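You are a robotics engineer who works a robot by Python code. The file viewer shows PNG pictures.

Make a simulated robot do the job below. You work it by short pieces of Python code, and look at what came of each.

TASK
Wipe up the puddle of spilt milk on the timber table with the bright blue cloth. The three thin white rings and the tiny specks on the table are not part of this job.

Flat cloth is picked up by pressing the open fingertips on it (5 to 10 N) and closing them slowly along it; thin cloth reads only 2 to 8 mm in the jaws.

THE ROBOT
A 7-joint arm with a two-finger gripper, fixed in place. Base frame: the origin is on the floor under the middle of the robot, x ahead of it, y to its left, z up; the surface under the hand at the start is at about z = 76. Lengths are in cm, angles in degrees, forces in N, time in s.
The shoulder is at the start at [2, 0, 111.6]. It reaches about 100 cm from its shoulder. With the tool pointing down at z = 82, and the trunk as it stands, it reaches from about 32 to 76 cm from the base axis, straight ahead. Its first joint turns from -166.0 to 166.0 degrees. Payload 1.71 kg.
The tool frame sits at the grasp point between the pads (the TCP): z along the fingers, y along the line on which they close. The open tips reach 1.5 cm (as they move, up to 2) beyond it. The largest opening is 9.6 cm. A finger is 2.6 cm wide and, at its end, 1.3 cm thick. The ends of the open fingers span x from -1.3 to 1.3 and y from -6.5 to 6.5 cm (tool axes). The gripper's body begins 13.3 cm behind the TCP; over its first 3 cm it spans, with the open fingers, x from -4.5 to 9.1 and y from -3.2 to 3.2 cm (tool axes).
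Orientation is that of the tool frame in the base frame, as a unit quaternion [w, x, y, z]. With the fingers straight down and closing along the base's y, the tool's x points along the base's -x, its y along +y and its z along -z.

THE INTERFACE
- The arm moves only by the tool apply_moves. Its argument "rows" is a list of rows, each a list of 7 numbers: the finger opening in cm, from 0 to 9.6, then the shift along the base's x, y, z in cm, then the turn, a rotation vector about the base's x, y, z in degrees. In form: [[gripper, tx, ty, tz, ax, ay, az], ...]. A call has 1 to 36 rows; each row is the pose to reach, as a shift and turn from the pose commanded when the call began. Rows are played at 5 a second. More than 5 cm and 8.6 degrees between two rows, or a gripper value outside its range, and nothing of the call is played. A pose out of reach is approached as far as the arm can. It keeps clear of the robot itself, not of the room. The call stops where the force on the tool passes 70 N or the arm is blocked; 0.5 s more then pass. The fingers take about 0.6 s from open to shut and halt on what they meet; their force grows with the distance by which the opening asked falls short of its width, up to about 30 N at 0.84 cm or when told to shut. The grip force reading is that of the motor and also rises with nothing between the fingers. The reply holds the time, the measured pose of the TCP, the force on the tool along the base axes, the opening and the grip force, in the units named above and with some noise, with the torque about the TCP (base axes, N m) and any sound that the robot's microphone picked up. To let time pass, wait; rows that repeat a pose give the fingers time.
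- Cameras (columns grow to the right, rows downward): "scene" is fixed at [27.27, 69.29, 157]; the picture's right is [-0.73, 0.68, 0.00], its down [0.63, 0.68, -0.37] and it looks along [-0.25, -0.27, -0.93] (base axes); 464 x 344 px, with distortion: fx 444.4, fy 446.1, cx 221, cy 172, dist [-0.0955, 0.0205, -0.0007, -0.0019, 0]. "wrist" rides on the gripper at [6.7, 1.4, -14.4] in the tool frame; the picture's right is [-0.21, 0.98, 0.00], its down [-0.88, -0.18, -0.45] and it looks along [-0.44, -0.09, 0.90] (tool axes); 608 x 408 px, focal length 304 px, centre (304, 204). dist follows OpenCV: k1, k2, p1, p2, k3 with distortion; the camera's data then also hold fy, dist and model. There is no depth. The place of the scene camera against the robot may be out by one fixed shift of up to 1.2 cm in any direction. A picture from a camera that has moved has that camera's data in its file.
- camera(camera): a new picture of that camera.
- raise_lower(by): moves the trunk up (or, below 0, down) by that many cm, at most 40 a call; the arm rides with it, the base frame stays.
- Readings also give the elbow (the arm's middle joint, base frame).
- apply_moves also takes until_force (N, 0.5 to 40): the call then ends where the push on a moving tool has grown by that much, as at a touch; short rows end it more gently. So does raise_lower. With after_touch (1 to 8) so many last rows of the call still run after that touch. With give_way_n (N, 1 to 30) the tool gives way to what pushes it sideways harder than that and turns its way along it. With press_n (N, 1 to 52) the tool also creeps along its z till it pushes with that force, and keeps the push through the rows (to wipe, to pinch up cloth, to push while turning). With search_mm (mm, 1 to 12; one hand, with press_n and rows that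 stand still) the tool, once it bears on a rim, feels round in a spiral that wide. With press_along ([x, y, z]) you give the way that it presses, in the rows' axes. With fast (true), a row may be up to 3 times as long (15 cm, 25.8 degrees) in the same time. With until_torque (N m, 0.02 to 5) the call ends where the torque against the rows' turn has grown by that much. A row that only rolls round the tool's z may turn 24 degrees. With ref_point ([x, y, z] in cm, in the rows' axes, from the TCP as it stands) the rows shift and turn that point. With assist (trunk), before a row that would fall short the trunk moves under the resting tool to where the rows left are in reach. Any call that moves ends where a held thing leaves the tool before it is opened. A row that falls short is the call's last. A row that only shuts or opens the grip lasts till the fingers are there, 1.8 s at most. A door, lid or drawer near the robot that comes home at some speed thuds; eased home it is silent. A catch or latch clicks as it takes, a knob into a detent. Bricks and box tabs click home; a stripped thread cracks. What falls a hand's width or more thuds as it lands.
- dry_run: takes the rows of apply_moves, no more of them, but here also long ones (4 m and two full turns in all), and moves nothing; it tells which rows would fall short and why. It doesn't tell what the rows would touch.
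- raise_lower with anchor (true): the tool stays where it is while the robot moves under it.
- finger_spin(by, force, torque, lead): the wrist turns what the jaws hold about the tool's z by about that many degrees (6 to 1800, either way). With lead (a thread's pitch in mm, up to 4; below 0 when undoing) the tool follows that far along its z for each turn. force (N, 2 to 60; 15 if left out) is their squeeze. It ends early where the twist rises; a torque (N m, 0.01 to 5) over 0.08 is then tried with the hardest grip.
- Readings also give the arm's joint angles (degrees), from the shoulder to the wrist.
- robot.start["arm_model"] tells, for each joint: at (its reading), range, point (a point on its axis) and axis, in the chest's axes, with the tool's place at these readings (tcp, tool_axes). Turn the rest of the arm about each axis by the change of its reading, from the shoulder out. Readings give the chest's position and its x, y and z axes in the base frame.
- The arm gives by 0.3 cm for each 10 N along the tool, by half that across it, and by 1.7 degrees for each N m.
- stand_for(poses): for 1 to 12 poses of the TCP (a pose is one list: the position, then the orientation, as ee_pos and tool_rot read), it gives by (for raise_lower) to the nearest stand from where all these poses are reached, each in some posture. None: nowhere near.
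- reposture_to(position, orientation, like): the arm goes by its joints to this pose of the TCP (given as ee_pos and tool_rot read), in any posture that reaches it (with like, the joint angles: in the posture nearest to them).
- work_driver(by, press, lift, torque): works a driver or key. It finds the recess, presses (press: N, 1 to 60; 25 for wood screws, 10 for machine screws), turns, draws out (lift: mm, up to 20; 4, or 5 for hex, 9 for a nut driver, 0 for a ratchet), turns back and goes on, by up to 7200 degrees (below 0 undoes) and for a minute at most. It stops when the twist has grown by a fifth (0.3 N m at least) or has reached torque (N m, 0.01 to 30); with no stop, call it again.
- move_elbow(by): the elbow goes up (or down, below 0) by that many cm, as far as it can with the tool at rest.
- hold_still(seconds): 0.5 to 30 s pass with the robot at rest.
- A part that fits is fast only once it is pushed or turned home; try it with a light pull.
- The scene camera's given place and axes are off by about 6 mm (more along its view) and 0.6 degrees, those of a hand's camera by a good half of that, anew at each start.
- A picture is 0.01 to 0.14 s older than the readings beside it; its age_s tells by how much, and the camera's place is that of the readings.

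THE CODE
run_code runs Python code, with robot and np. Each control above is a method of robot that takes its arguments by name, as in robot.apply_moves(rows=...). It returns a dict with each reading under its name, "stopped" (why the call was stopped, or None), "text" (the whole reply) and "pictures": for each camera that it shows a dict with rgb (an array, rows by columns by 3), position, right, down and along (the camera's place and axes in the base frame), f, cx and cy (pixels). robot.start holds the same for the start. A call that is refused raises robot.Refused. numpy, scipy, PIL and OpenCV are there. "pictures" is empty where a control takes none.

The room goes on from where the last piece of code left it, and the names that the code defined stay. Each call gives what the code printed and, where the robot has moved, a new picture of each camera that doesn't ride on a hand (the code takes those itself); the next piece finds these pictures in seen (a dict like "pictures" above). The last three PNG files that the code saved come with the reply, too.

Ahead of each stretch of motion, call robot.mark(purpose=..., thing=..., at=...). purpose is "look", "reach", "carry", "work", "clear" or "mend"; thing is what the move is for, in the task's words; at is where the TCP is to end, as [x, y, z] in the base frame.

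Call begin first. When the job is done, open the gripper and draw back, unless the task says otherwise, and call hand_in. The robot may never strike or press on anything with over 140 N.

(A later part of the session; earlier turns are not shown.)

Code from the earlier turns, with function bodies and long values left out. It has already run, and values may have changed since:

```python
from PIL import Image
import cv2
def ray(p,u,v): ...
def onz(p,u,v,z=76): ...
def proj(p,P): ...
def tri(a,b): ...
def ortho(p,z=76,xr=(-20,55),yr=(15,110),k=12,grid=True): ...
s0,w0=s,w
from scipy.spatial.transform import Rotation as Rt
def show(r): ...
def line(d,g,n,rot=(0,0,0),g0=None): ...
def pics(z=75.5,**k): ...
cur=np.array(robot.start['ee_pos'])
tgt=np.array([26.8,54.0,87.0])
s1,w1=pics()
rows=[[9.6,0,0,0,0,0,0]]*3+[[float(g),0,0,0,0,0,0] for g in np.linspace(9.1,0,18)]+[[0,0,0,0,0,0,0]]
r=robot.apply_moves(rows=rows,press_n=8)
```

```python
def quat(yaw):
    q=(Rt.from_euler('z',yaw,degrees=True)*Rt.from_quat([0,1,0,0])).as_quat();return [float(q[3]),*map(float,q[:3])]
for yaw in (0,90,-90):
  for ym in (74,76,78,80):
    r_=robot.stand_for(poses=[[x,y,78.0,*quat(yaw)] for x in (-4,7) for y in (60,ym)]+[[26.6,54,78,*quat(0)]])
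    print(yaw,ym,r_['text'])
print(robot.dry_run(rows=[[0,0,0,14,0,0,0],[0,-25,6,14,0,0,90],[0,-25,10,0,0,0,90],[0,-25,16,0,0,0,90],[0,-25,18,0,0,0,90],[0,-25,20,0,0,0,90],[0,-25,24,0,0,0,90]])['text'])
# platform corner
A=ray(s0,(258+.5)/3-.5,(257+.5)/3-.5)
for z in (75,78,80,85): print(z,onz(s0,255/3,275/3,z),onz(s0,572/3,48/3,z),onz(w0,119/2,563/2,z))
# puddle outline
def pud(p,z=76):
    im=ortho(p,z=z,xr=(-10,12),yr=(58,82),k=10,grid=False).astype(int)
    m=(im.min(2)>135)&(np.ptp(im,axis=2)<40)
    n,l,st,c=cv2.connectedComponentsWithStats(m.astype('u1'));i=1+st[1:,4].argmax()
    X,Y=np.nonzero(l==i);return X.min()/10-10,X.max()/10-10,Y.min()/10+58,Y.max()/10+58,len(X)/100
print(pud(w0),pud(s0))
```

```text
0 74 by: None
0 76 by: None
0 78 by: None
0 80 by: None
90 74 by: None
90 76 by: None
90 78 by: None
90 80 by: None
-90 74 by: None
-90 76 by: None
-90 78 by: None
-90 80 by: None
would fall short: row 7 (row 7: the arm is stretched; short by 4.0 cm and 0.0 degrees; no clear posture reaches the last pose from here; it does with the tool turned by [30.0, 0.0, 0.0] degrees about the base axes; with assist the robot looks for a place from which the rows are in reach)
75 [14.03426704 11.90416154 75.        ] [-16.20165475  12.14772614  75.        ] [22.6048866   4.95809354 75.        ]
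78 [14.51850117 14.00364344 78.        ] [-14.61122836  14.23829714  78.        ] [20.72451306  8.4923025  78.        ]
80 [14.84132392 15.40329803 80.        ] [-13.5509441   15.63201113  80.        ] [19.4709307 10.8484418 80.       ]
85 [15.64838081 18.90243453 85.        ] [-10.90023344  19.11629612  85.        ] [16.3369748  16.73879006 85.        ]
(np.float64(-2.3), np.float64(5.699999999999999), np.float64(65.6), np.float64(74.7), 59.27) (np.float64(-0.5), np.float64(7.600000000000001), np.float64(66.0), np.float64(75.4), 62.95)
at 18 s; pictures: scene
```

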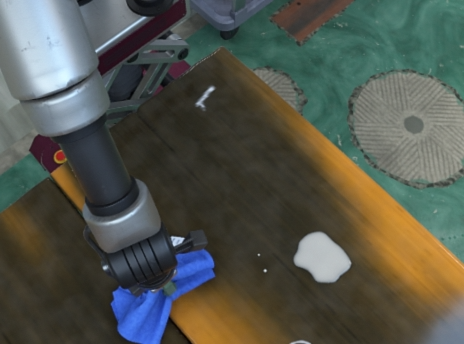

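```python
def quat2(yaw,lean):
    q=(Rt.from_euler('x',lean,degrees=True)*Rt.from_euler('z',yaw,degrees=True)*Rt.from_quat([0,1,0,0])).as_quat();return [float(q[3]),*map(float,q[:3])]
for y in (60,68,72,74,76,78,80):
    print(y,[ (l,robot.stand_for(poses=[[2,y,78.2,*quat2(0,l)]])['text']) for l in (0,10,15,20)])
for lean in (0,10,15,20):
  for yaw in (0,90):
    rv=(Rt.from_euler('x',lean,degrees=True)*Rt.from_euler('z',yaw,degrees=True)).as_rotvec(degrees=True).tolist()
    rows=[[0,0,0,14,0,0,0],[0,-25,6,14,*rv]]+[[0,-25,y-54,0,*rv] for y in (70,72,74,76,78,80,82,84)]
    print(lean,yaw,robot.dry_run(rows=rows)['text'][:260])
```

```text
60 [(0, 'by: 0.0'), (10, 'by: 0.0'), (15, 'by: 0.0'), (20, 'by: 0.0')]
68 [(0, 'by: 0.0'), (10, 'by: 0.0'), (15, 'by: 0.0'), (20, 'by: 0.0')]
72 [(0, 'by: None'), (10, 'by: 0.0'), (15, 'by: 0.0'), (20, 'by: -10.0')]
74 [(0, 'by: None'), (10, 'by: 0.0'), (15, 'by: 0.0'), (20, 'by: -10.0')]
76 [(0, 'by: None'), (10, 'by: None'), (15, 'by: 0.0'), (20, 'by: -10.0')]
78 [(0, 'by: None'), (10, 'by: None'), (15, 'by: None'), (20, 'by: 0.0')]
80 [(0, 'by: None'), (10, 'by: None'), (15, 'by: None'), (20, 'by: None')]
0 0 would fall short: row 6, 7, 8, 9, 10 (row 6: the arm is stretched; short by 2.1 cm and 0.0 degrees; no clear posture reaches the last pose from here; with assist the robot looks for a place from which the rows are in reach)
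0 90 would fall short: row 6, 7, 8, 9, 10 (row 6: the arm is stretched; short by 2.0 cm and 0.0 degrees; no clear posture reaches the last pose from here; with assist the robot looks for a place from which the rows are in reach)
10 0 would fall short: row 8, 9, 10 (row 8: the arm is stretched; short by 2.0 cm and 0.0 degrees; no clear posture reaches the last pose from here; with assist the robot looks for a place from which the rows are in reach)
10 90 would fall short: row 8, 9, 10 (row 8: the arm is stretched; short by 1.5 cm and 0.0 degrees; no clear posture reaches the last pose from here; it does with the tool turned by [30.0, 0.0, 0.0] degrees about the base axes; with assist the robot looks for a plac
15 0 would fall short: row 9, 10 (row 9: the arm is stretched; short by 1.6 cm and 0.0 degrees; no clear posture reaches the last pose from here; with assist the robot looks for a place from which the rows are in reach)
15 90 would fall short: row 9, 10 (row 9: the arm is stretched; short by 1.5 cm and 0.0 degrees; no clear posture reaches the last pose from here; it does with the tool turned by [30.0, 0.0, 0.0] degrees about the base axes; with assist the robot looks for a place f
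20 0 would fall short: row 10 (row 10: the arm is stretched; short by 1.4 cm and 0.0 degrees; no clear posture reaches the last pose from here; with assist the robot looks for a place from which the rows are in reach)
20 90 would fall short: row 10 (row 10: the arm is stretched; short by 1.4 cm and 0.0 degrees; no clear posture reaches the last pose from here; it does with the tool turned by [30.0, 0.0, 0.0] degrees about the base axes; with assist the robot looks for a place fro
at 18 s; pictures: scene
```

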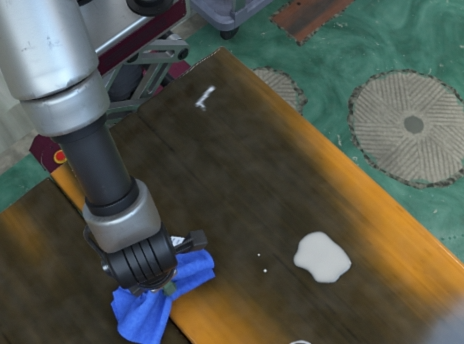

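```python
def Rq(q): return Rt.from_quat([q[1],q[2],q[3],q[0]])
def bez(P,n):
    P=np.array(P,float);out=[]
    for i in range(1,n+1):
        t=i/n;e=t*t*(3-2*t);Q=P.copy()
        while len(Q)>1:Q=Q[:-1]*(1-e)+Q[1:]*e
        out.append(Q[0])
    return np.array(out)
cur=np.array([26.6,54.0,78.2])
tgt=np.array([1.8,63.0,94.0])
n=22
pts=bez([cur,cur+[0,0,18],[20,55,96],tgt],n)-cur
rv=(Rt.from_euler('x',15,degrees=True)*Rt.from_euler('z',90,degrees=True)).as_rotvec(degrees=True)
rows=[]
for i,p in enumerate(pts):
    t=np.clip((i+1-4)/(n-4),0,1);e=t*t*(3-2*t)
    rows.append([0,*p.tolist(),*(rv*e).tolist()])
print(robot.dry_run(rows=rows)['text'])
robot.mark(purpose='carry',thing='bright blue cloth',at=tgt.tolist())
r=robot.apply_moves(rows=rows);print(r['text'])
s4,w4=pics()
```

```text
every row is in reach
time_s: 23.2
ee_pos: [1.72, 62.94, 93.82]
tool_rot: [-0.094, 0.702, -0.7, -0.095]
contact_force: [0.5, -0.5, -0.3]
ft_torque: [0.01, -0.04, -0.03]
gripper_width: 0.55
gripper_force: 4.4
joint angles: [-76.9, 43.1, 23.1, 93.2, -31.0, 34.2, 25.9]
elbow: [7.27, 29.79, 138.5]
joints allow a turn about the tool's z of: [80.0, -220.0]
trunk travel left (down, up): [-19.5, 19.0]
chest position: [1.82, -0.02, 111.63]
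chest axes: [[0.9999, 0.0, -0.0162], [0.0, 1.0, -0.0001], [0.0162, 0.0001, 0.9999]]
at 23 s; pictures: scene, s.png, w.png
```

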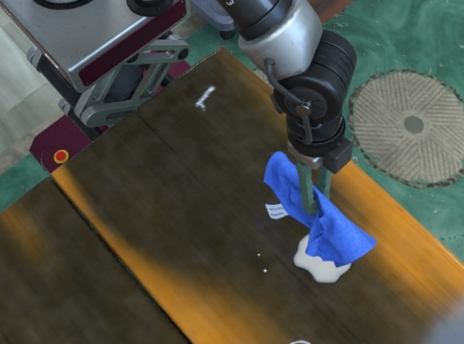

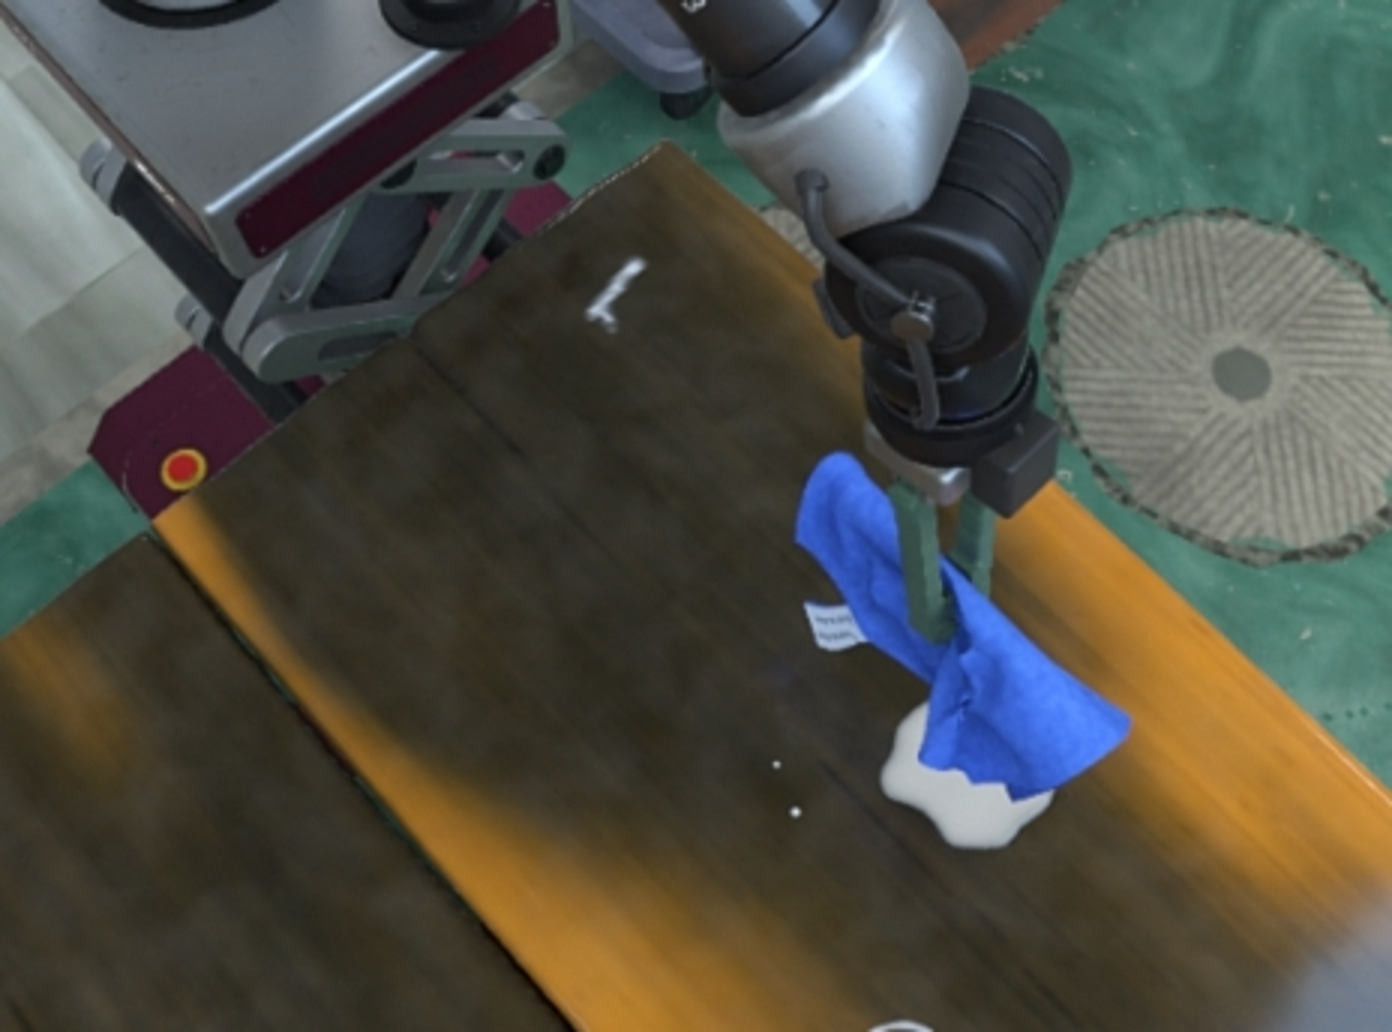

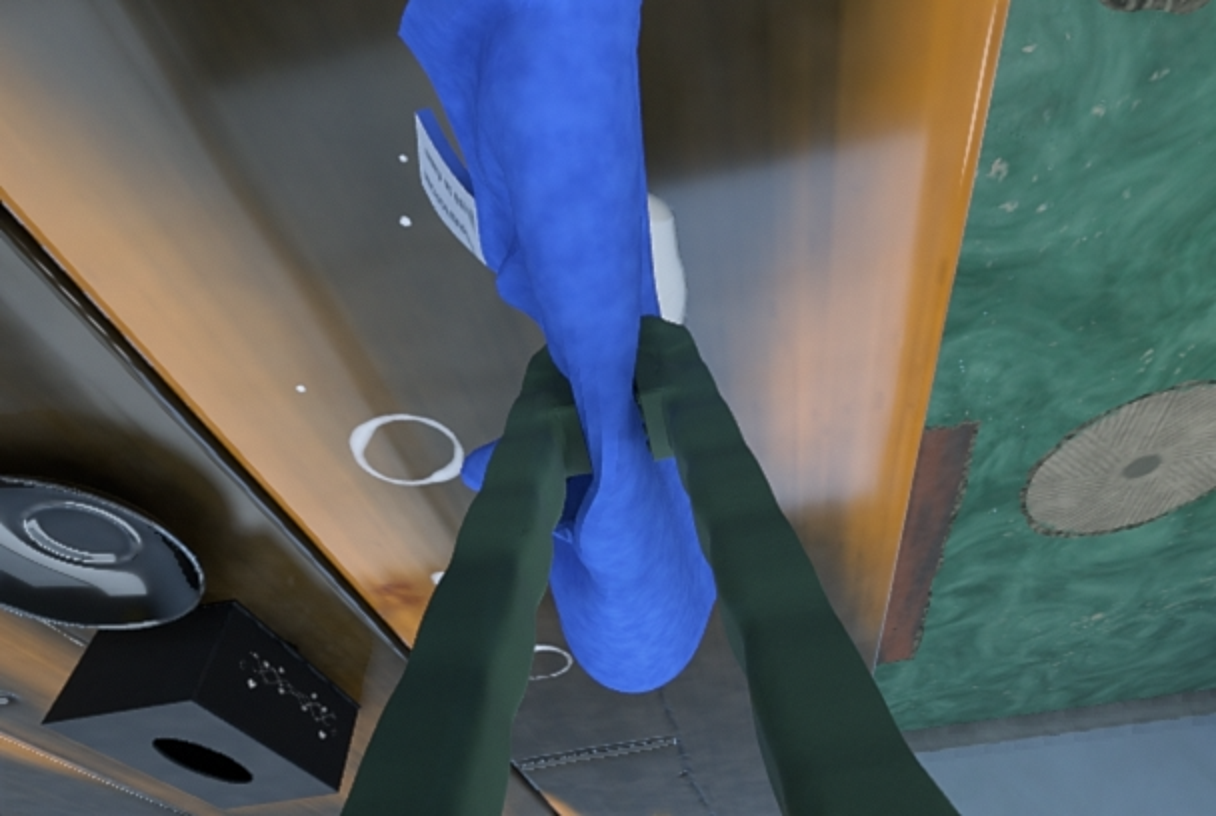

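```python
def s_corr(p):
    q=dict(p);q['position']=np.array(p['position'])+[-1.5,-0.4,0];return q
for n,a,b in [('tag1',(805,602),(415,113)),('tag2',(820,650),(420,195)),('near',(797,537),(399,33)),('far',(920,757),(462,478)),('tip',(1130,722),(645,692)),('speck1',(776,765),(403,158)),('speck2',(796,812),(405,221))]:
    A=ray(s_corr(s4),(a[0]+.5)/3-.5,(a[1]+.5)/3-.5);B=ray(w4,(b[0]+.5)/2-.5,(b[1]+.5)/2-.5)
    print(n,tri(A,B))
print(onz(w4,201.2,78.7),onz(w4,202.2,110.2),onz(w0,352.8,159.2),onz(w0,372.8,162.2))
Image.fromarray(ortho(w4,xr=(-20,35),yr=(45,125),k=15)).save('ow.png')
```

```text
tag1 (array([ 5.3 , 57.11, 87.89]), np.float64(1.45))
tag2 (array([ 6.37, 59.53, 86.94]), np.float64(1.35))
near (array([ 4.07, 54.85, 91.44]), np.float64(1.4))
far (array([ 7.72, 67.7 , 91.16]), np.float64(0.75))
tip (array([ 2.  , 73.3 , 97.43]), np.float64(2.11))
speck1 (array([10.22, 61.45, 75.49]), np.float64(1.17))
speck2 (array([11.39, 64.37, 75.58]), np.float64(1.15))
[10.38529265 60.81047716 76.        ] [11.56873206 63.7380937  76.        ] [ 9.9534035 61.7670357 76.       ] [11.03548102 64.63541935 76.        ]
at 23 s; pictures: ow.png
```

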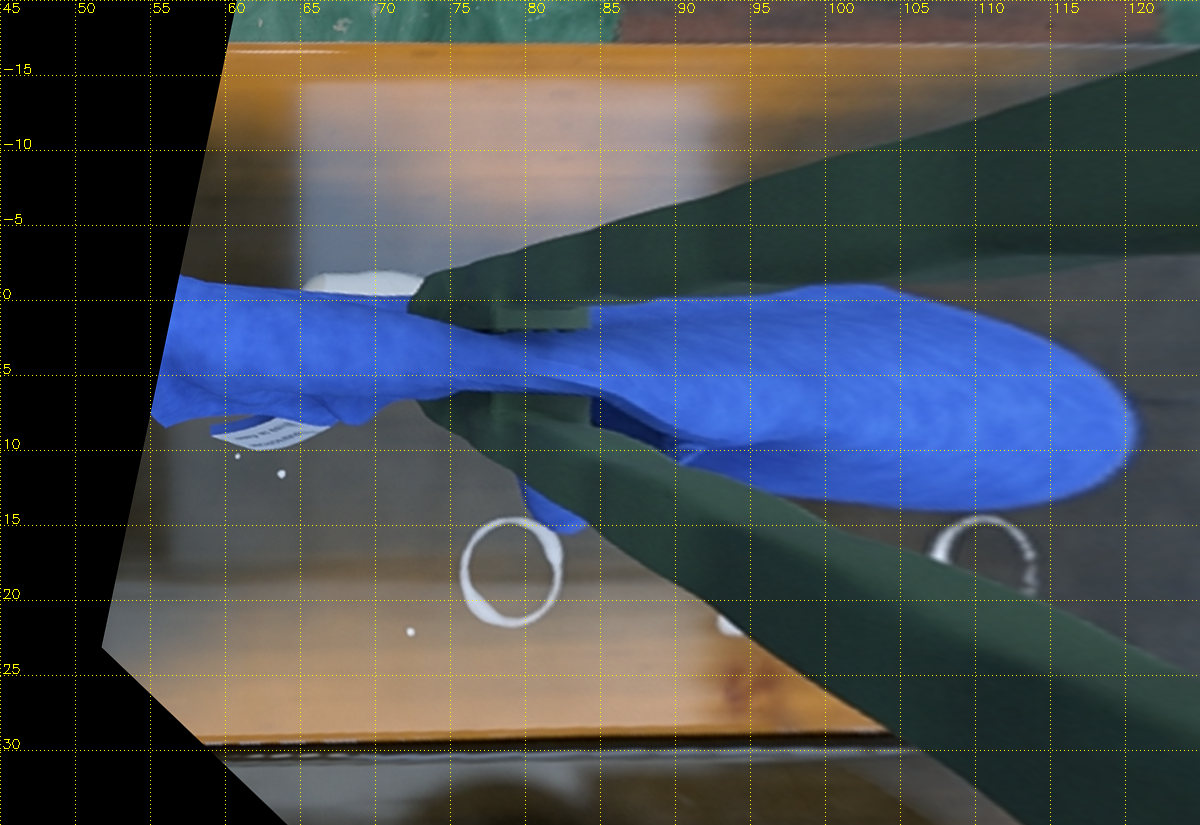

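```python
cur=np.array([1.75,62.95,93.85])
robot.mark(purpose='carry',thing='bright blue cloth',at=[-1.0,65.0,78.3])
pts=bez([cur,[0.8,64.5,88],[-1,65,83],[-1,65,80.2]],10)-cur
r=robot.apply_moves(rows=[[0,*p.tolist(),0,0,0] for p in pts]);show(r)
r=robot.apply_moves(rows=[[0,0,0,-float(z),0,0,0] for z in np.arange(0.3,2.8,0.3)],until_force=4);show(r)
s5,w5=pics()
```

```text
{'time_s': 25.7, 'ee_pos': [-1.04, 65.14, 80.27], 'tool_rot': [-0.091, 0.701, -0.701, -0.095], 'contact_force': [-0.4, -0.2, 0.2], 'ft_torque': [0.01, 0.0, 0.0], 'gripper_width': 0.55, 'gripper_force': 4.7, 'joint angles': [-84.7, 58.1, 15.7, 87.6, -36.8, 24.2, 33.6], 'stopped': None}
{'time_s': 27.8, 'ee_pos': [-0.95, 65.0, 78.68], 'tool_rot': [0.092, -0.7, 0.701, 0.095], 'contact_force': [-0.1, 0.2, 2.3], 'ft_torque': [0.02, 0.02, -0.03], 'gripper_width': 0.55, 'gripper_force': 4.3, 'joint angles': [-85.2, 59.7, 14.6, 87.3, -37.1, 22.5, 34.0], 'stopped': "stopped in row 8: the force on the tool changed by as much as was asked; the commanded pose now lies on the row's line, as far along as the tool got"}
at 28 s; pictures: scene, s.png, w.png
```

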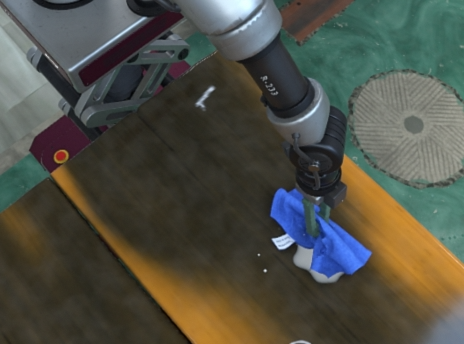

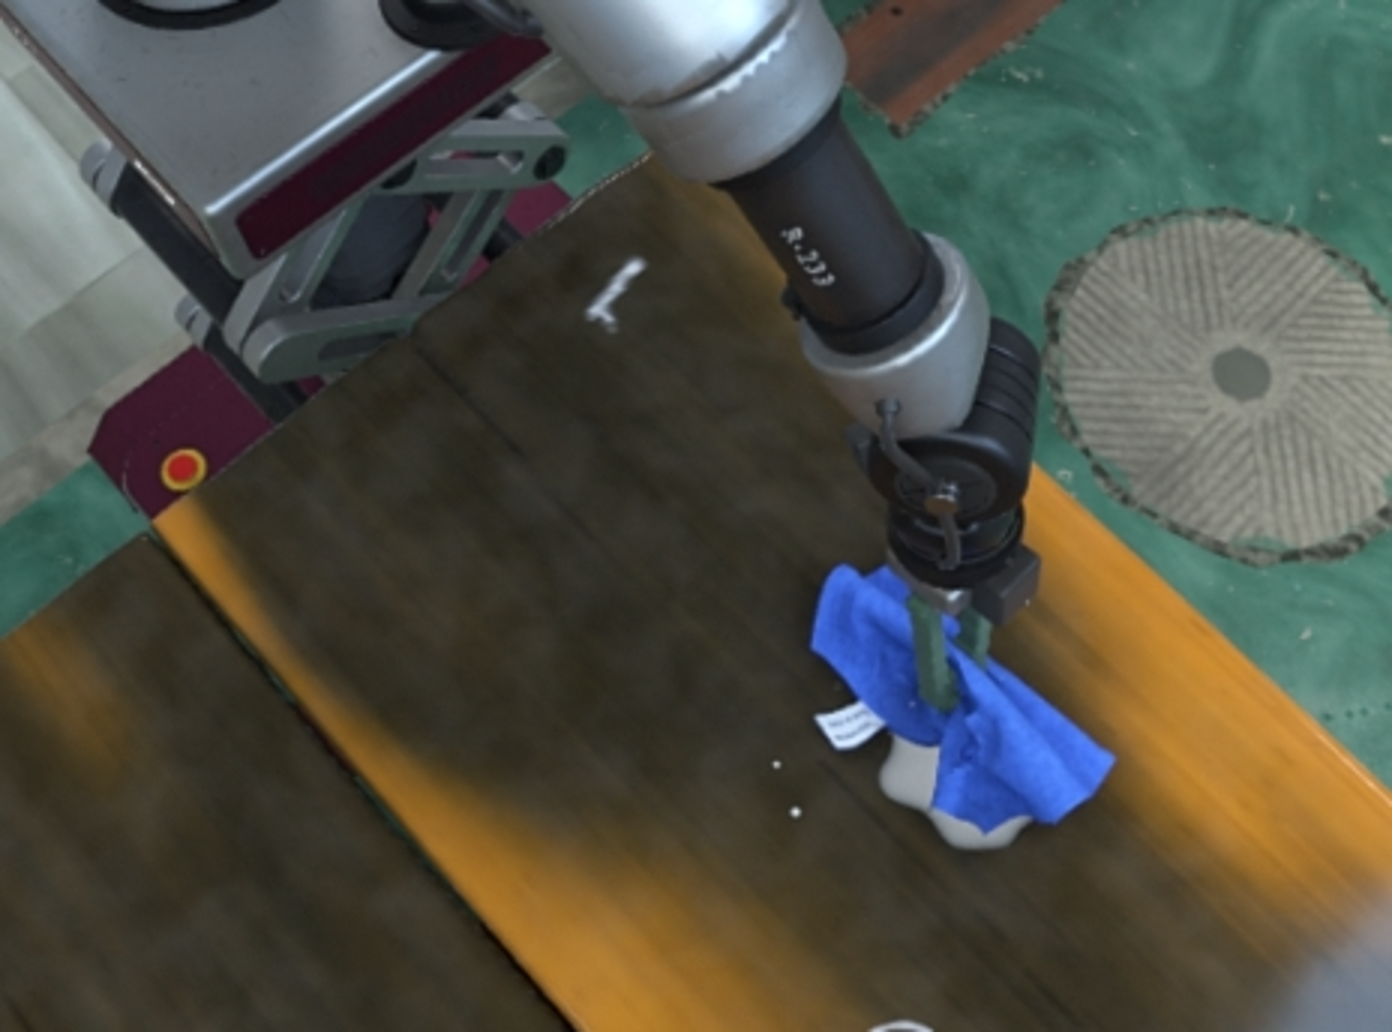

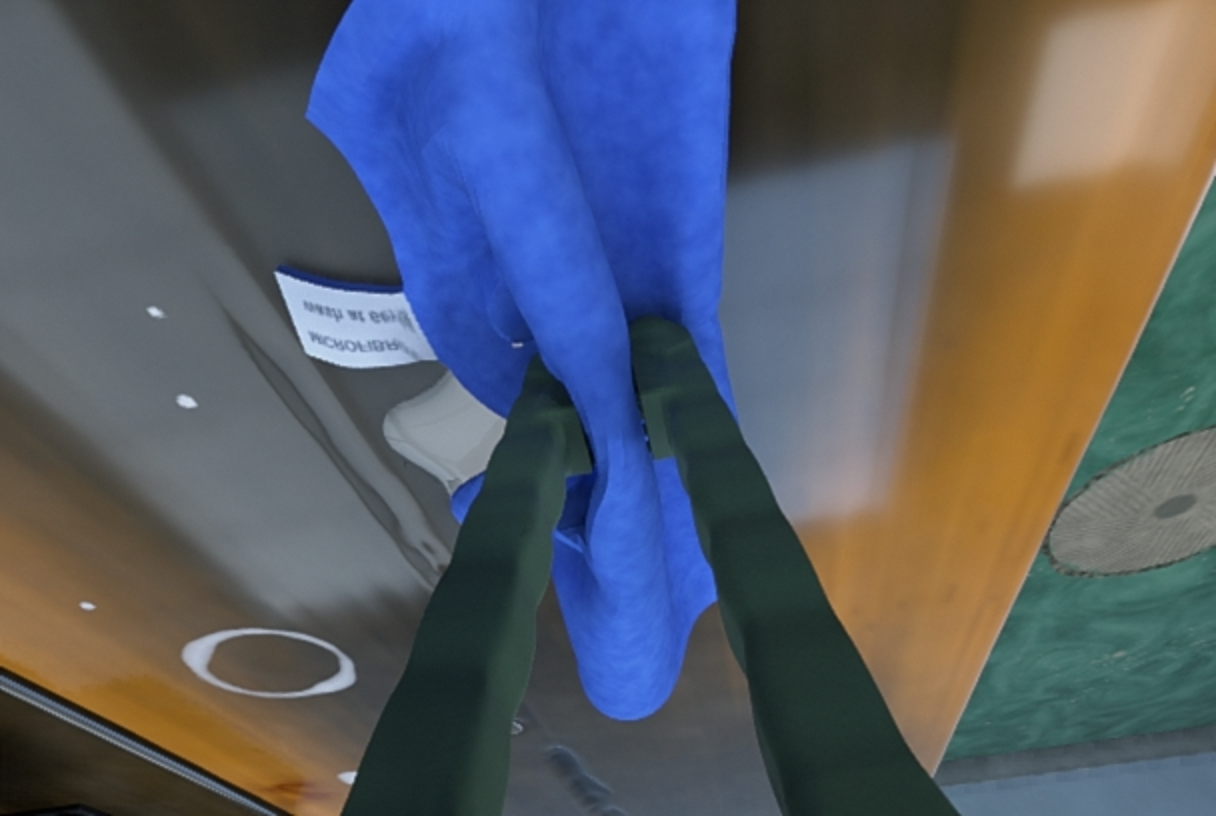

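```python
def poly(P,step):
    P=np.array(P,float);d=np.r_[0,np.cumsum(np.linalg.norm(np.diff(P,axis=0),axis=1))]
    n=int(np.ceil(d[-1]/step));t=np.linspace(0,d[-1],n+1)[1:]
    return np.c_[np.interp(t,d,P[:,0]),np.interp(t,d,P[:,1])]
def wipe(P,step=0.8,f=5):
    global r
    pts=poly(P,step)-np.array(P[0])
    assert len(pts)<=36,len(pts)
    robot.mark(purpose='work',thing='puddle of spilt milk',at=[float(P[-1][0]),float(P[-1][1]),78.5])
    r=robot.apply_moves(rows=[[0,float(x),float(y),0,0,0,0] for x,y in pts],press_n=f,press_along=[0,0,-1]);show(r)
wipe([(-1,65),(-1,75),(-0.5,76),(0.5,76.5),(1.5,76),(2,75)],step=0.7)
s6,w6=pics()
```

```text
{'time_s': 32.4, 'ee_pos': [1.89, 75.14, 78.65], 'tool_rot': [0.092, -0.699, 0.702, 0.097], 'contact_force': [-1.8, 1.6, 3.5], 'ft_torque': [0.04, 0.07, -0.02], 'gripper_width': 0.55, 'gripper_force': 4.8, 'joint angles': [-81.6, 72.8, 22.5, 57.0, -33.3, 40.0, 19.3], 'stopped': None}
at 32 s; pictures: scene, s.png, w.png
```

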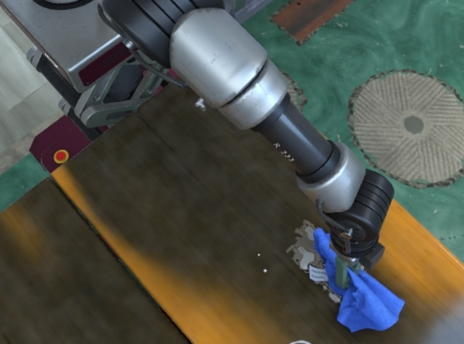

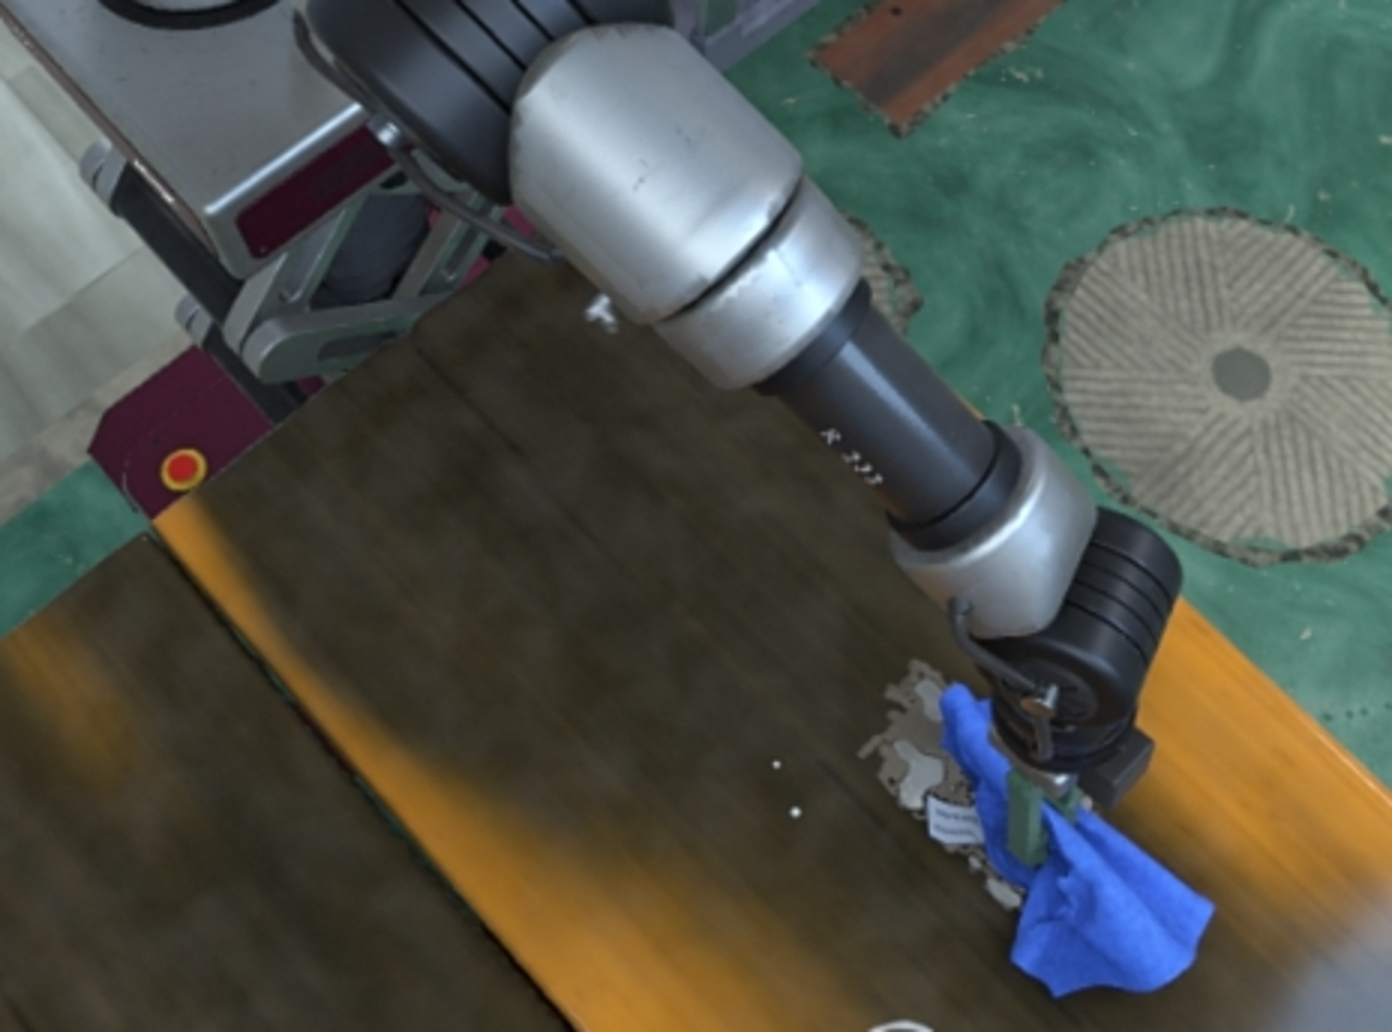

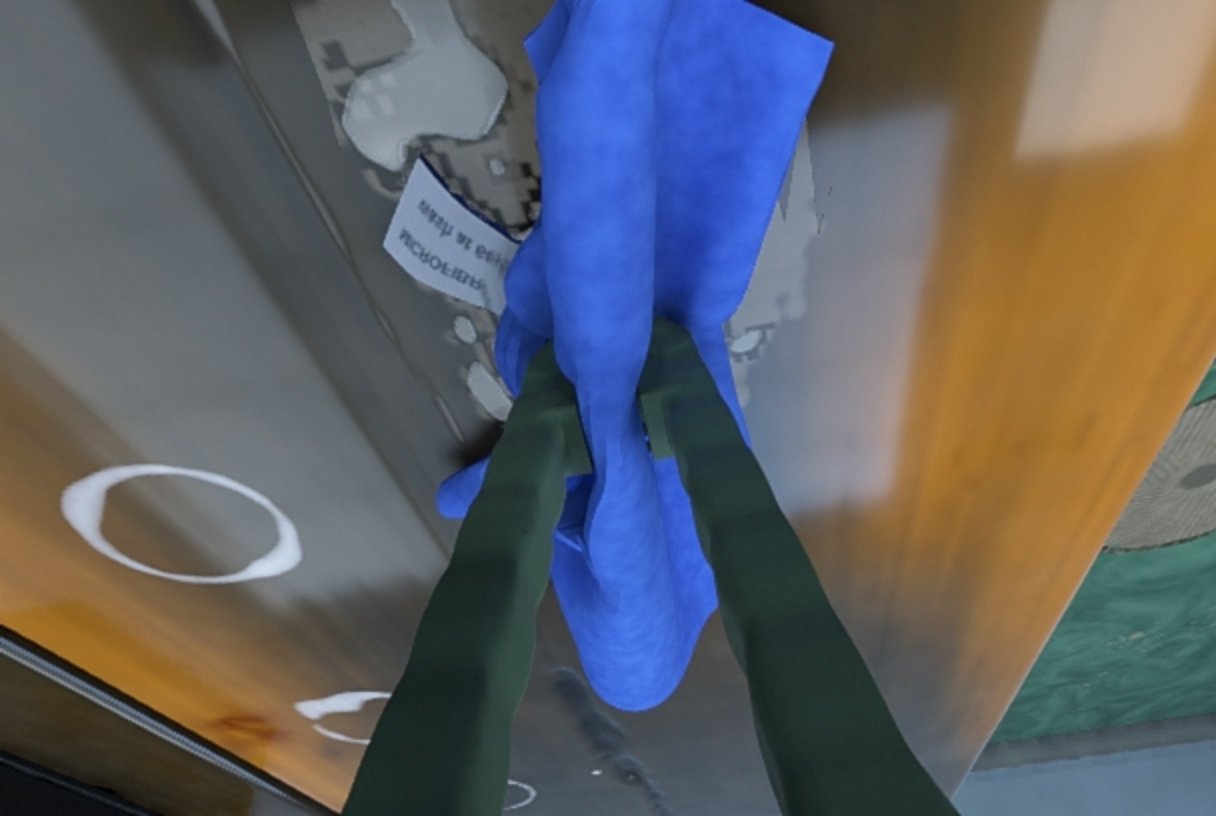

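```python
def savg(n=6):
    ps=[robot.camera(camera='scene')['pictures']['scene'] for _ in range(n)]
    q=dict(ps[0]);q['rgb']=np.mean([p['rgb'] for p in ps],0).astype('u1');return q
def s_corr(p):
    q=dict(p);q['position']=np.array(p['position'])+[-1.3,-0.9,0];return q
def maps(s,w):
    k=dict(xr=(-12,22),yr=(52,90),k=24)
    Image.fromarray(np.hstack([ortho(s_corr(s),**k),ortho(w,**k)])).save('m.png')
maps(s6,w6)
```

```text
at 32 s; pictures: m.png
```

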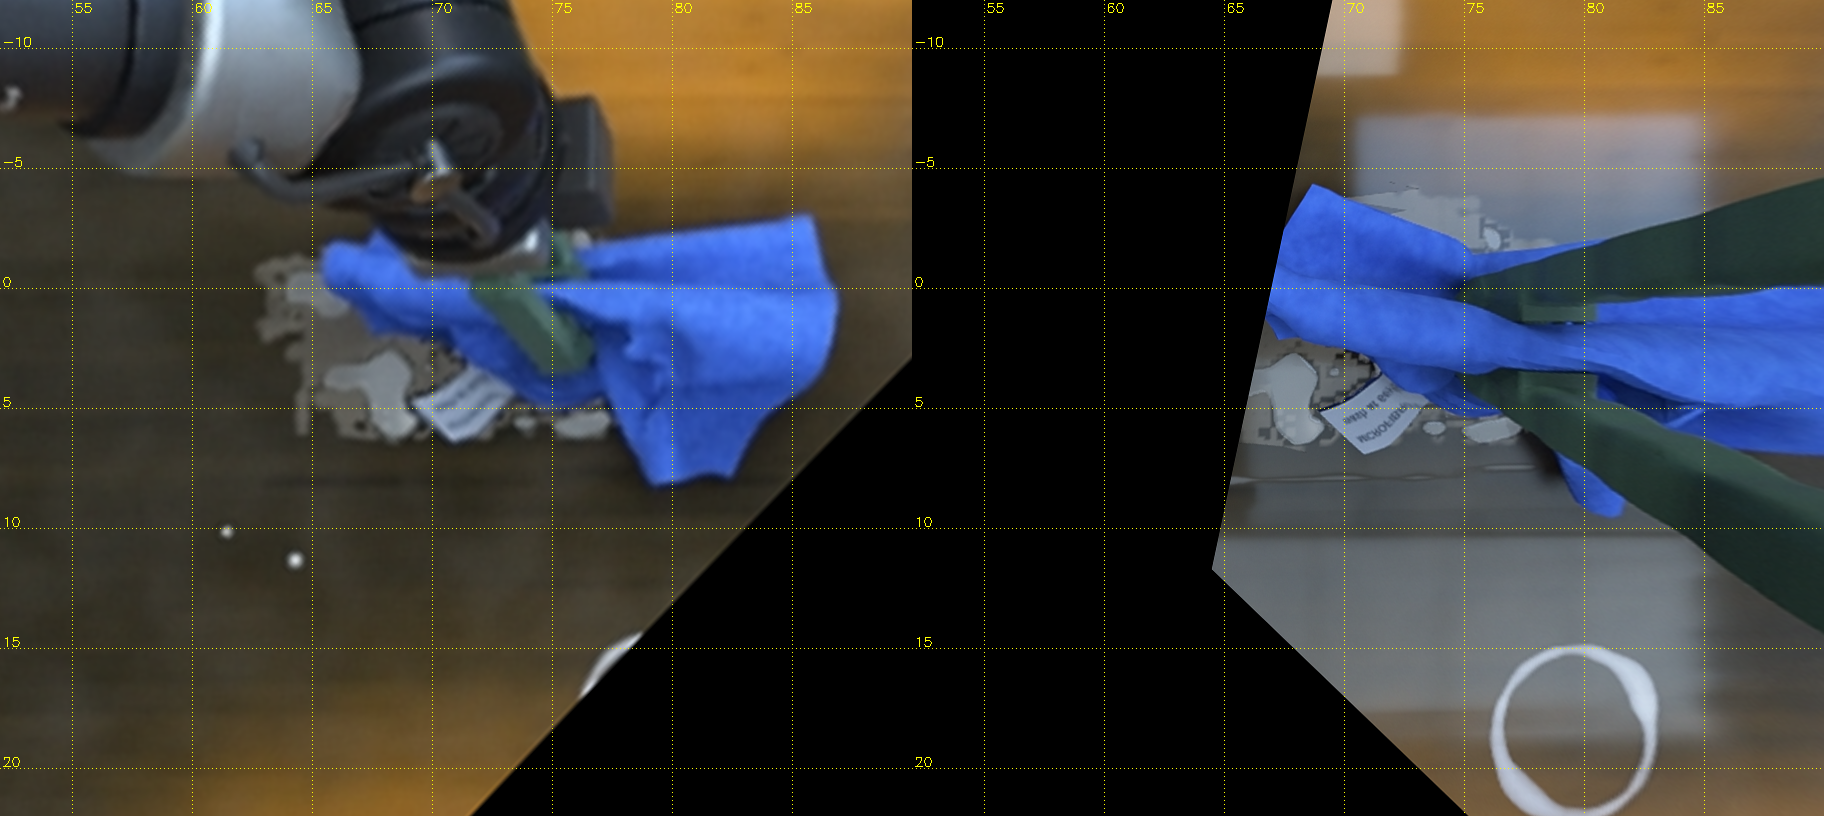

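```python
wipe([(2,75),(3.2,76.6),(4.4,76.8),(5,75.8),(4.8,66),(4.3,64.2),(3.2,63.5)],step=0.5,f=6)
s7,w7=pics();maps(s7,w7)
```

```text
{'time_s': 39.9, 'ee_pos': [3.32, 63.62, 78.52], 'tool_rot': [-0.092, 0.701, -0.7, -0.098], 'contact_force': [2.0, 1.3, 5.7], 'ft_torque': [0.04, 0.0, -0.03], 'gripper_width': 0.52, 'gripper_force': 3.6, 'joint angles': [-81.8, 58.0, 12.8, 91.4, -35.2, 18.9, 29.4], 'stopped': None}
at 40 s; pictures: scene, s.png, w.png, m.png
```

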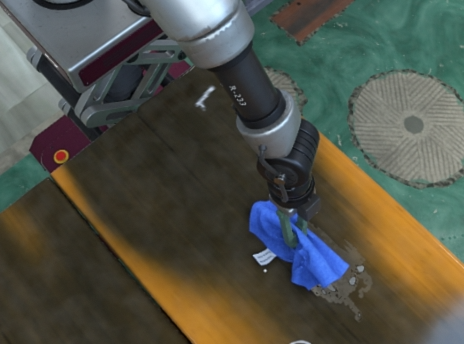

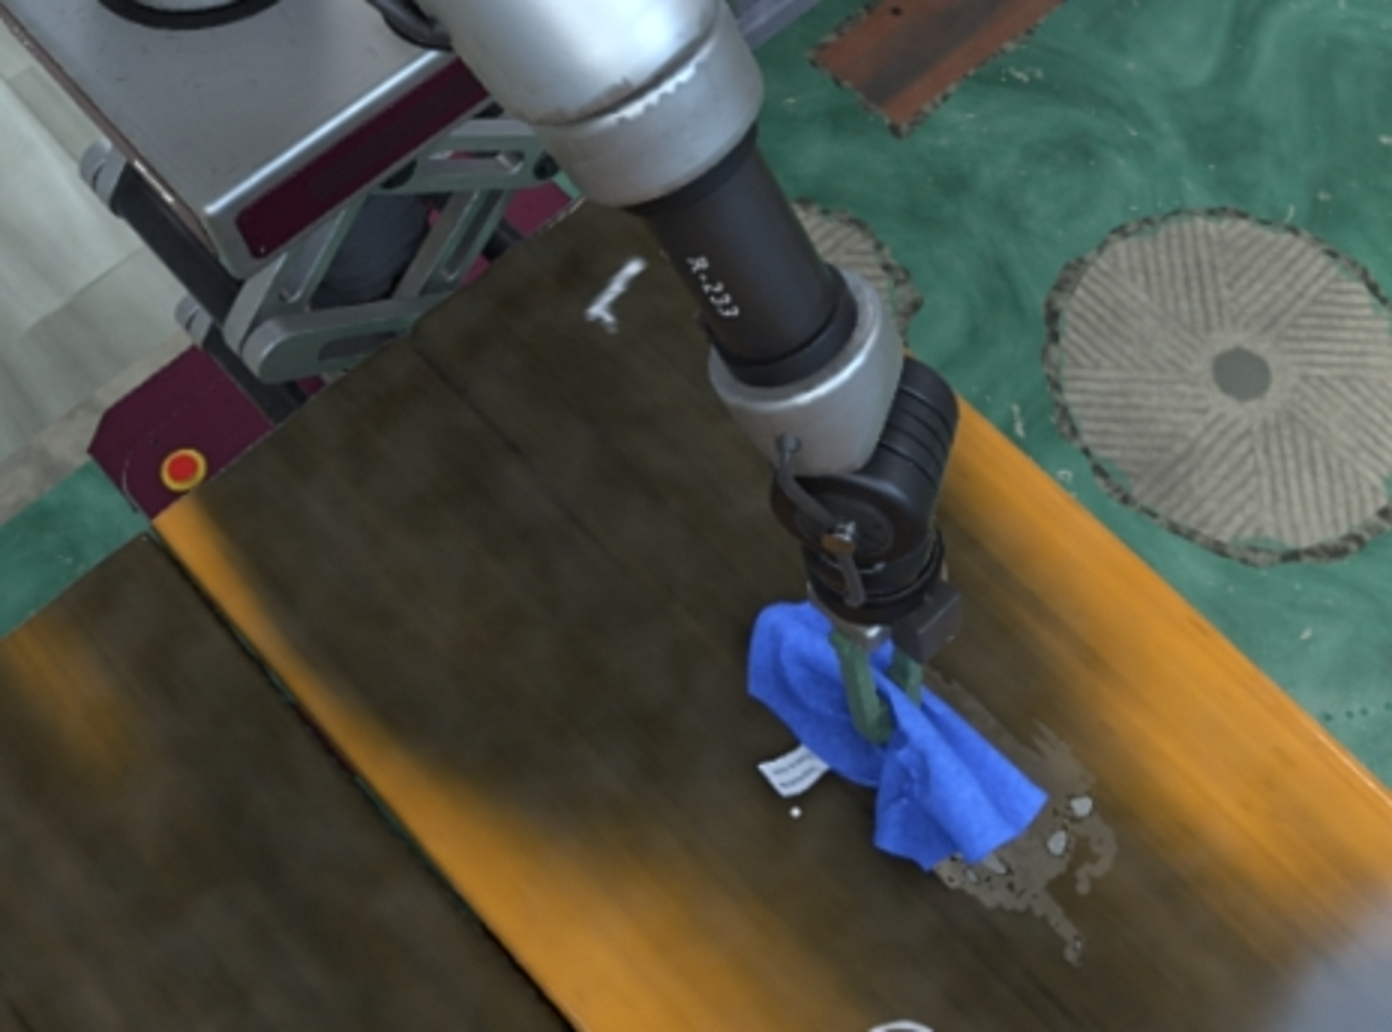

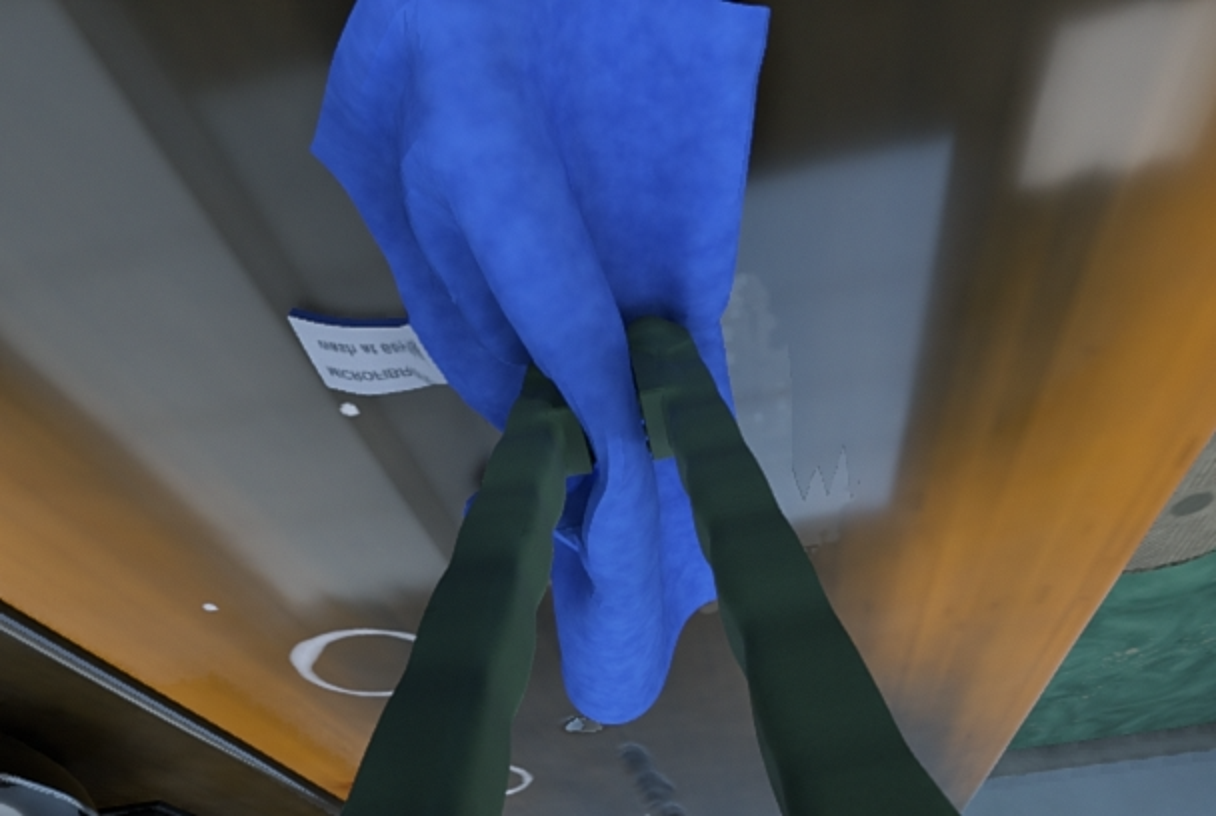

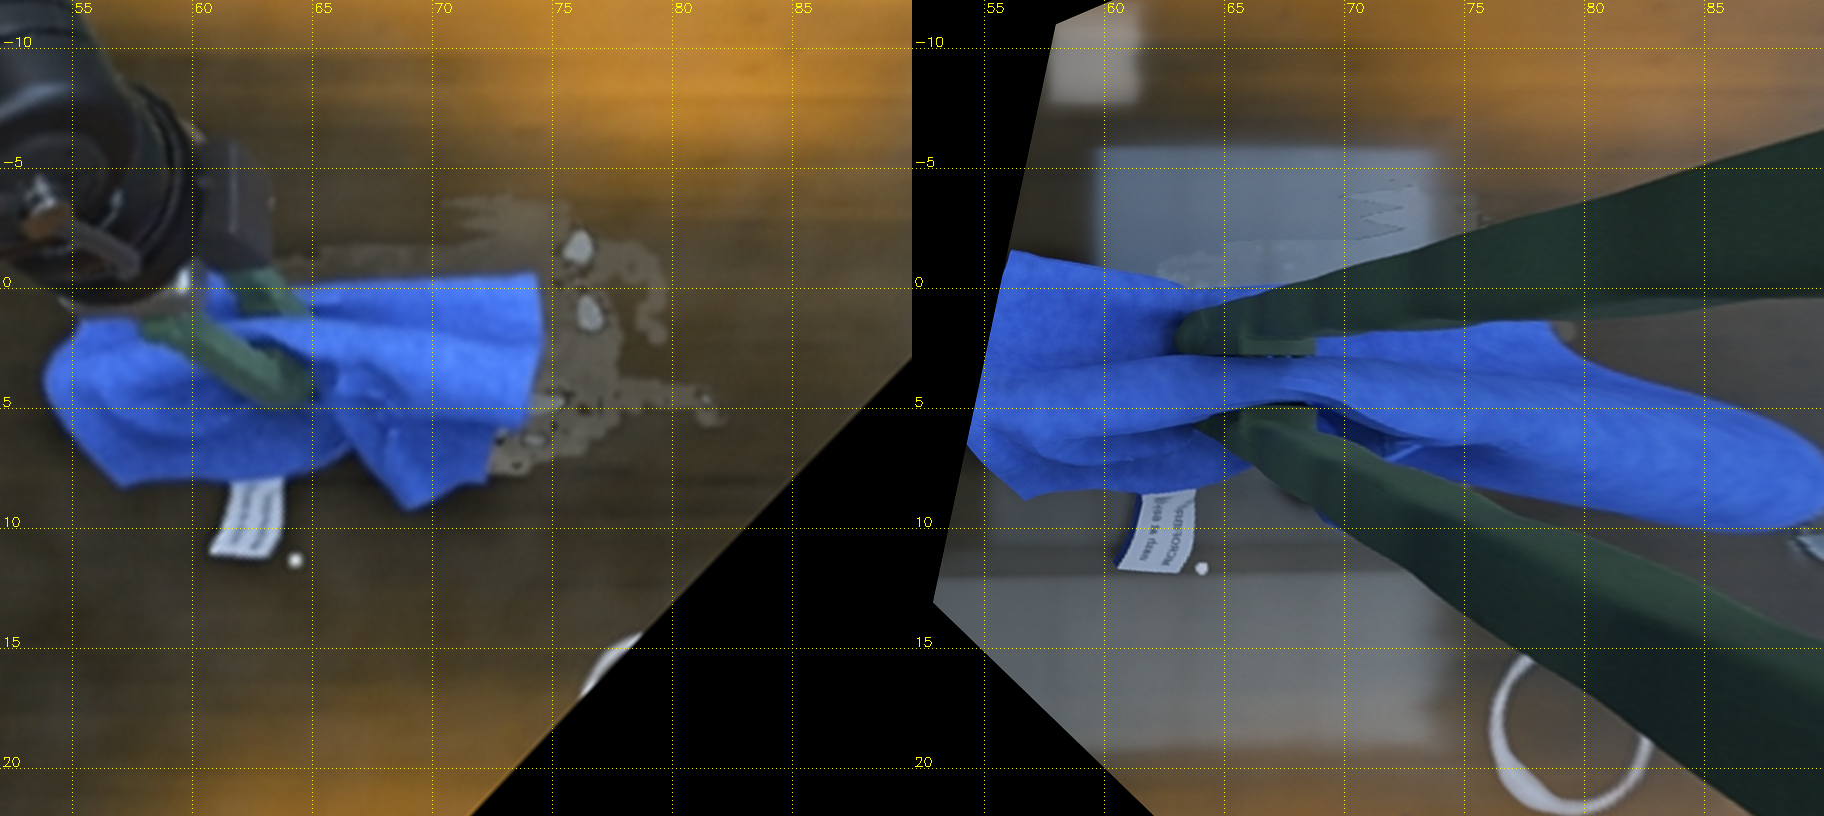

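```python
def wipe(P,step=0.8,f=5,dl=0):
    global r
    pts=poly(P,step)-np.array(P[0]);n=len(pts)
    assert n<=36,n
    rows=[[0,float(x),float(y),0,dl*min(1,(i+1)/(0.8*n)),0,0] for i,(x,y) in enumerate(pts)]
    t=robot.dry_run(rows=rows)['text'];assert 'every row' in t,t
    robot.mark(purpose='work',thing='puddle of spilt milk',at=[float(P[-1][0]),float(P[-1][1]),78.5])
    r=robot.apply_moves(rows=rows,press_n=f,press_along=[0,0,-1]);show(r)
wipe([(3.2,63.5),(1,63),(-1,63.6),(-2,66),(-2.6,72),(-2.2,77),(-1,79.3),(1,80.3)],step=0.7,f=7,dl=7)
s8,w8=pics();maps(s8,w8)
```

```text
{'time_s': 47.0, 'ee_pos': [0.74, 80.26, 78.59], 'tool_rot': [-0.131, 0.694, -0.694, -0.139], 'contact_force': [-3.6, -1.7, 7.3], 'ft_torque': [-0.03, 0.13, 0.0], 'gripper_width': 0.57, 'gripper_force': 5.0, 'joint angles': [-84.9, 78.1, 20.5, 45.3, -31.1, 38.2, 16.7], 'stopped': None}
at 47 s; pictures: scene, s.png, w.png, m.png
```

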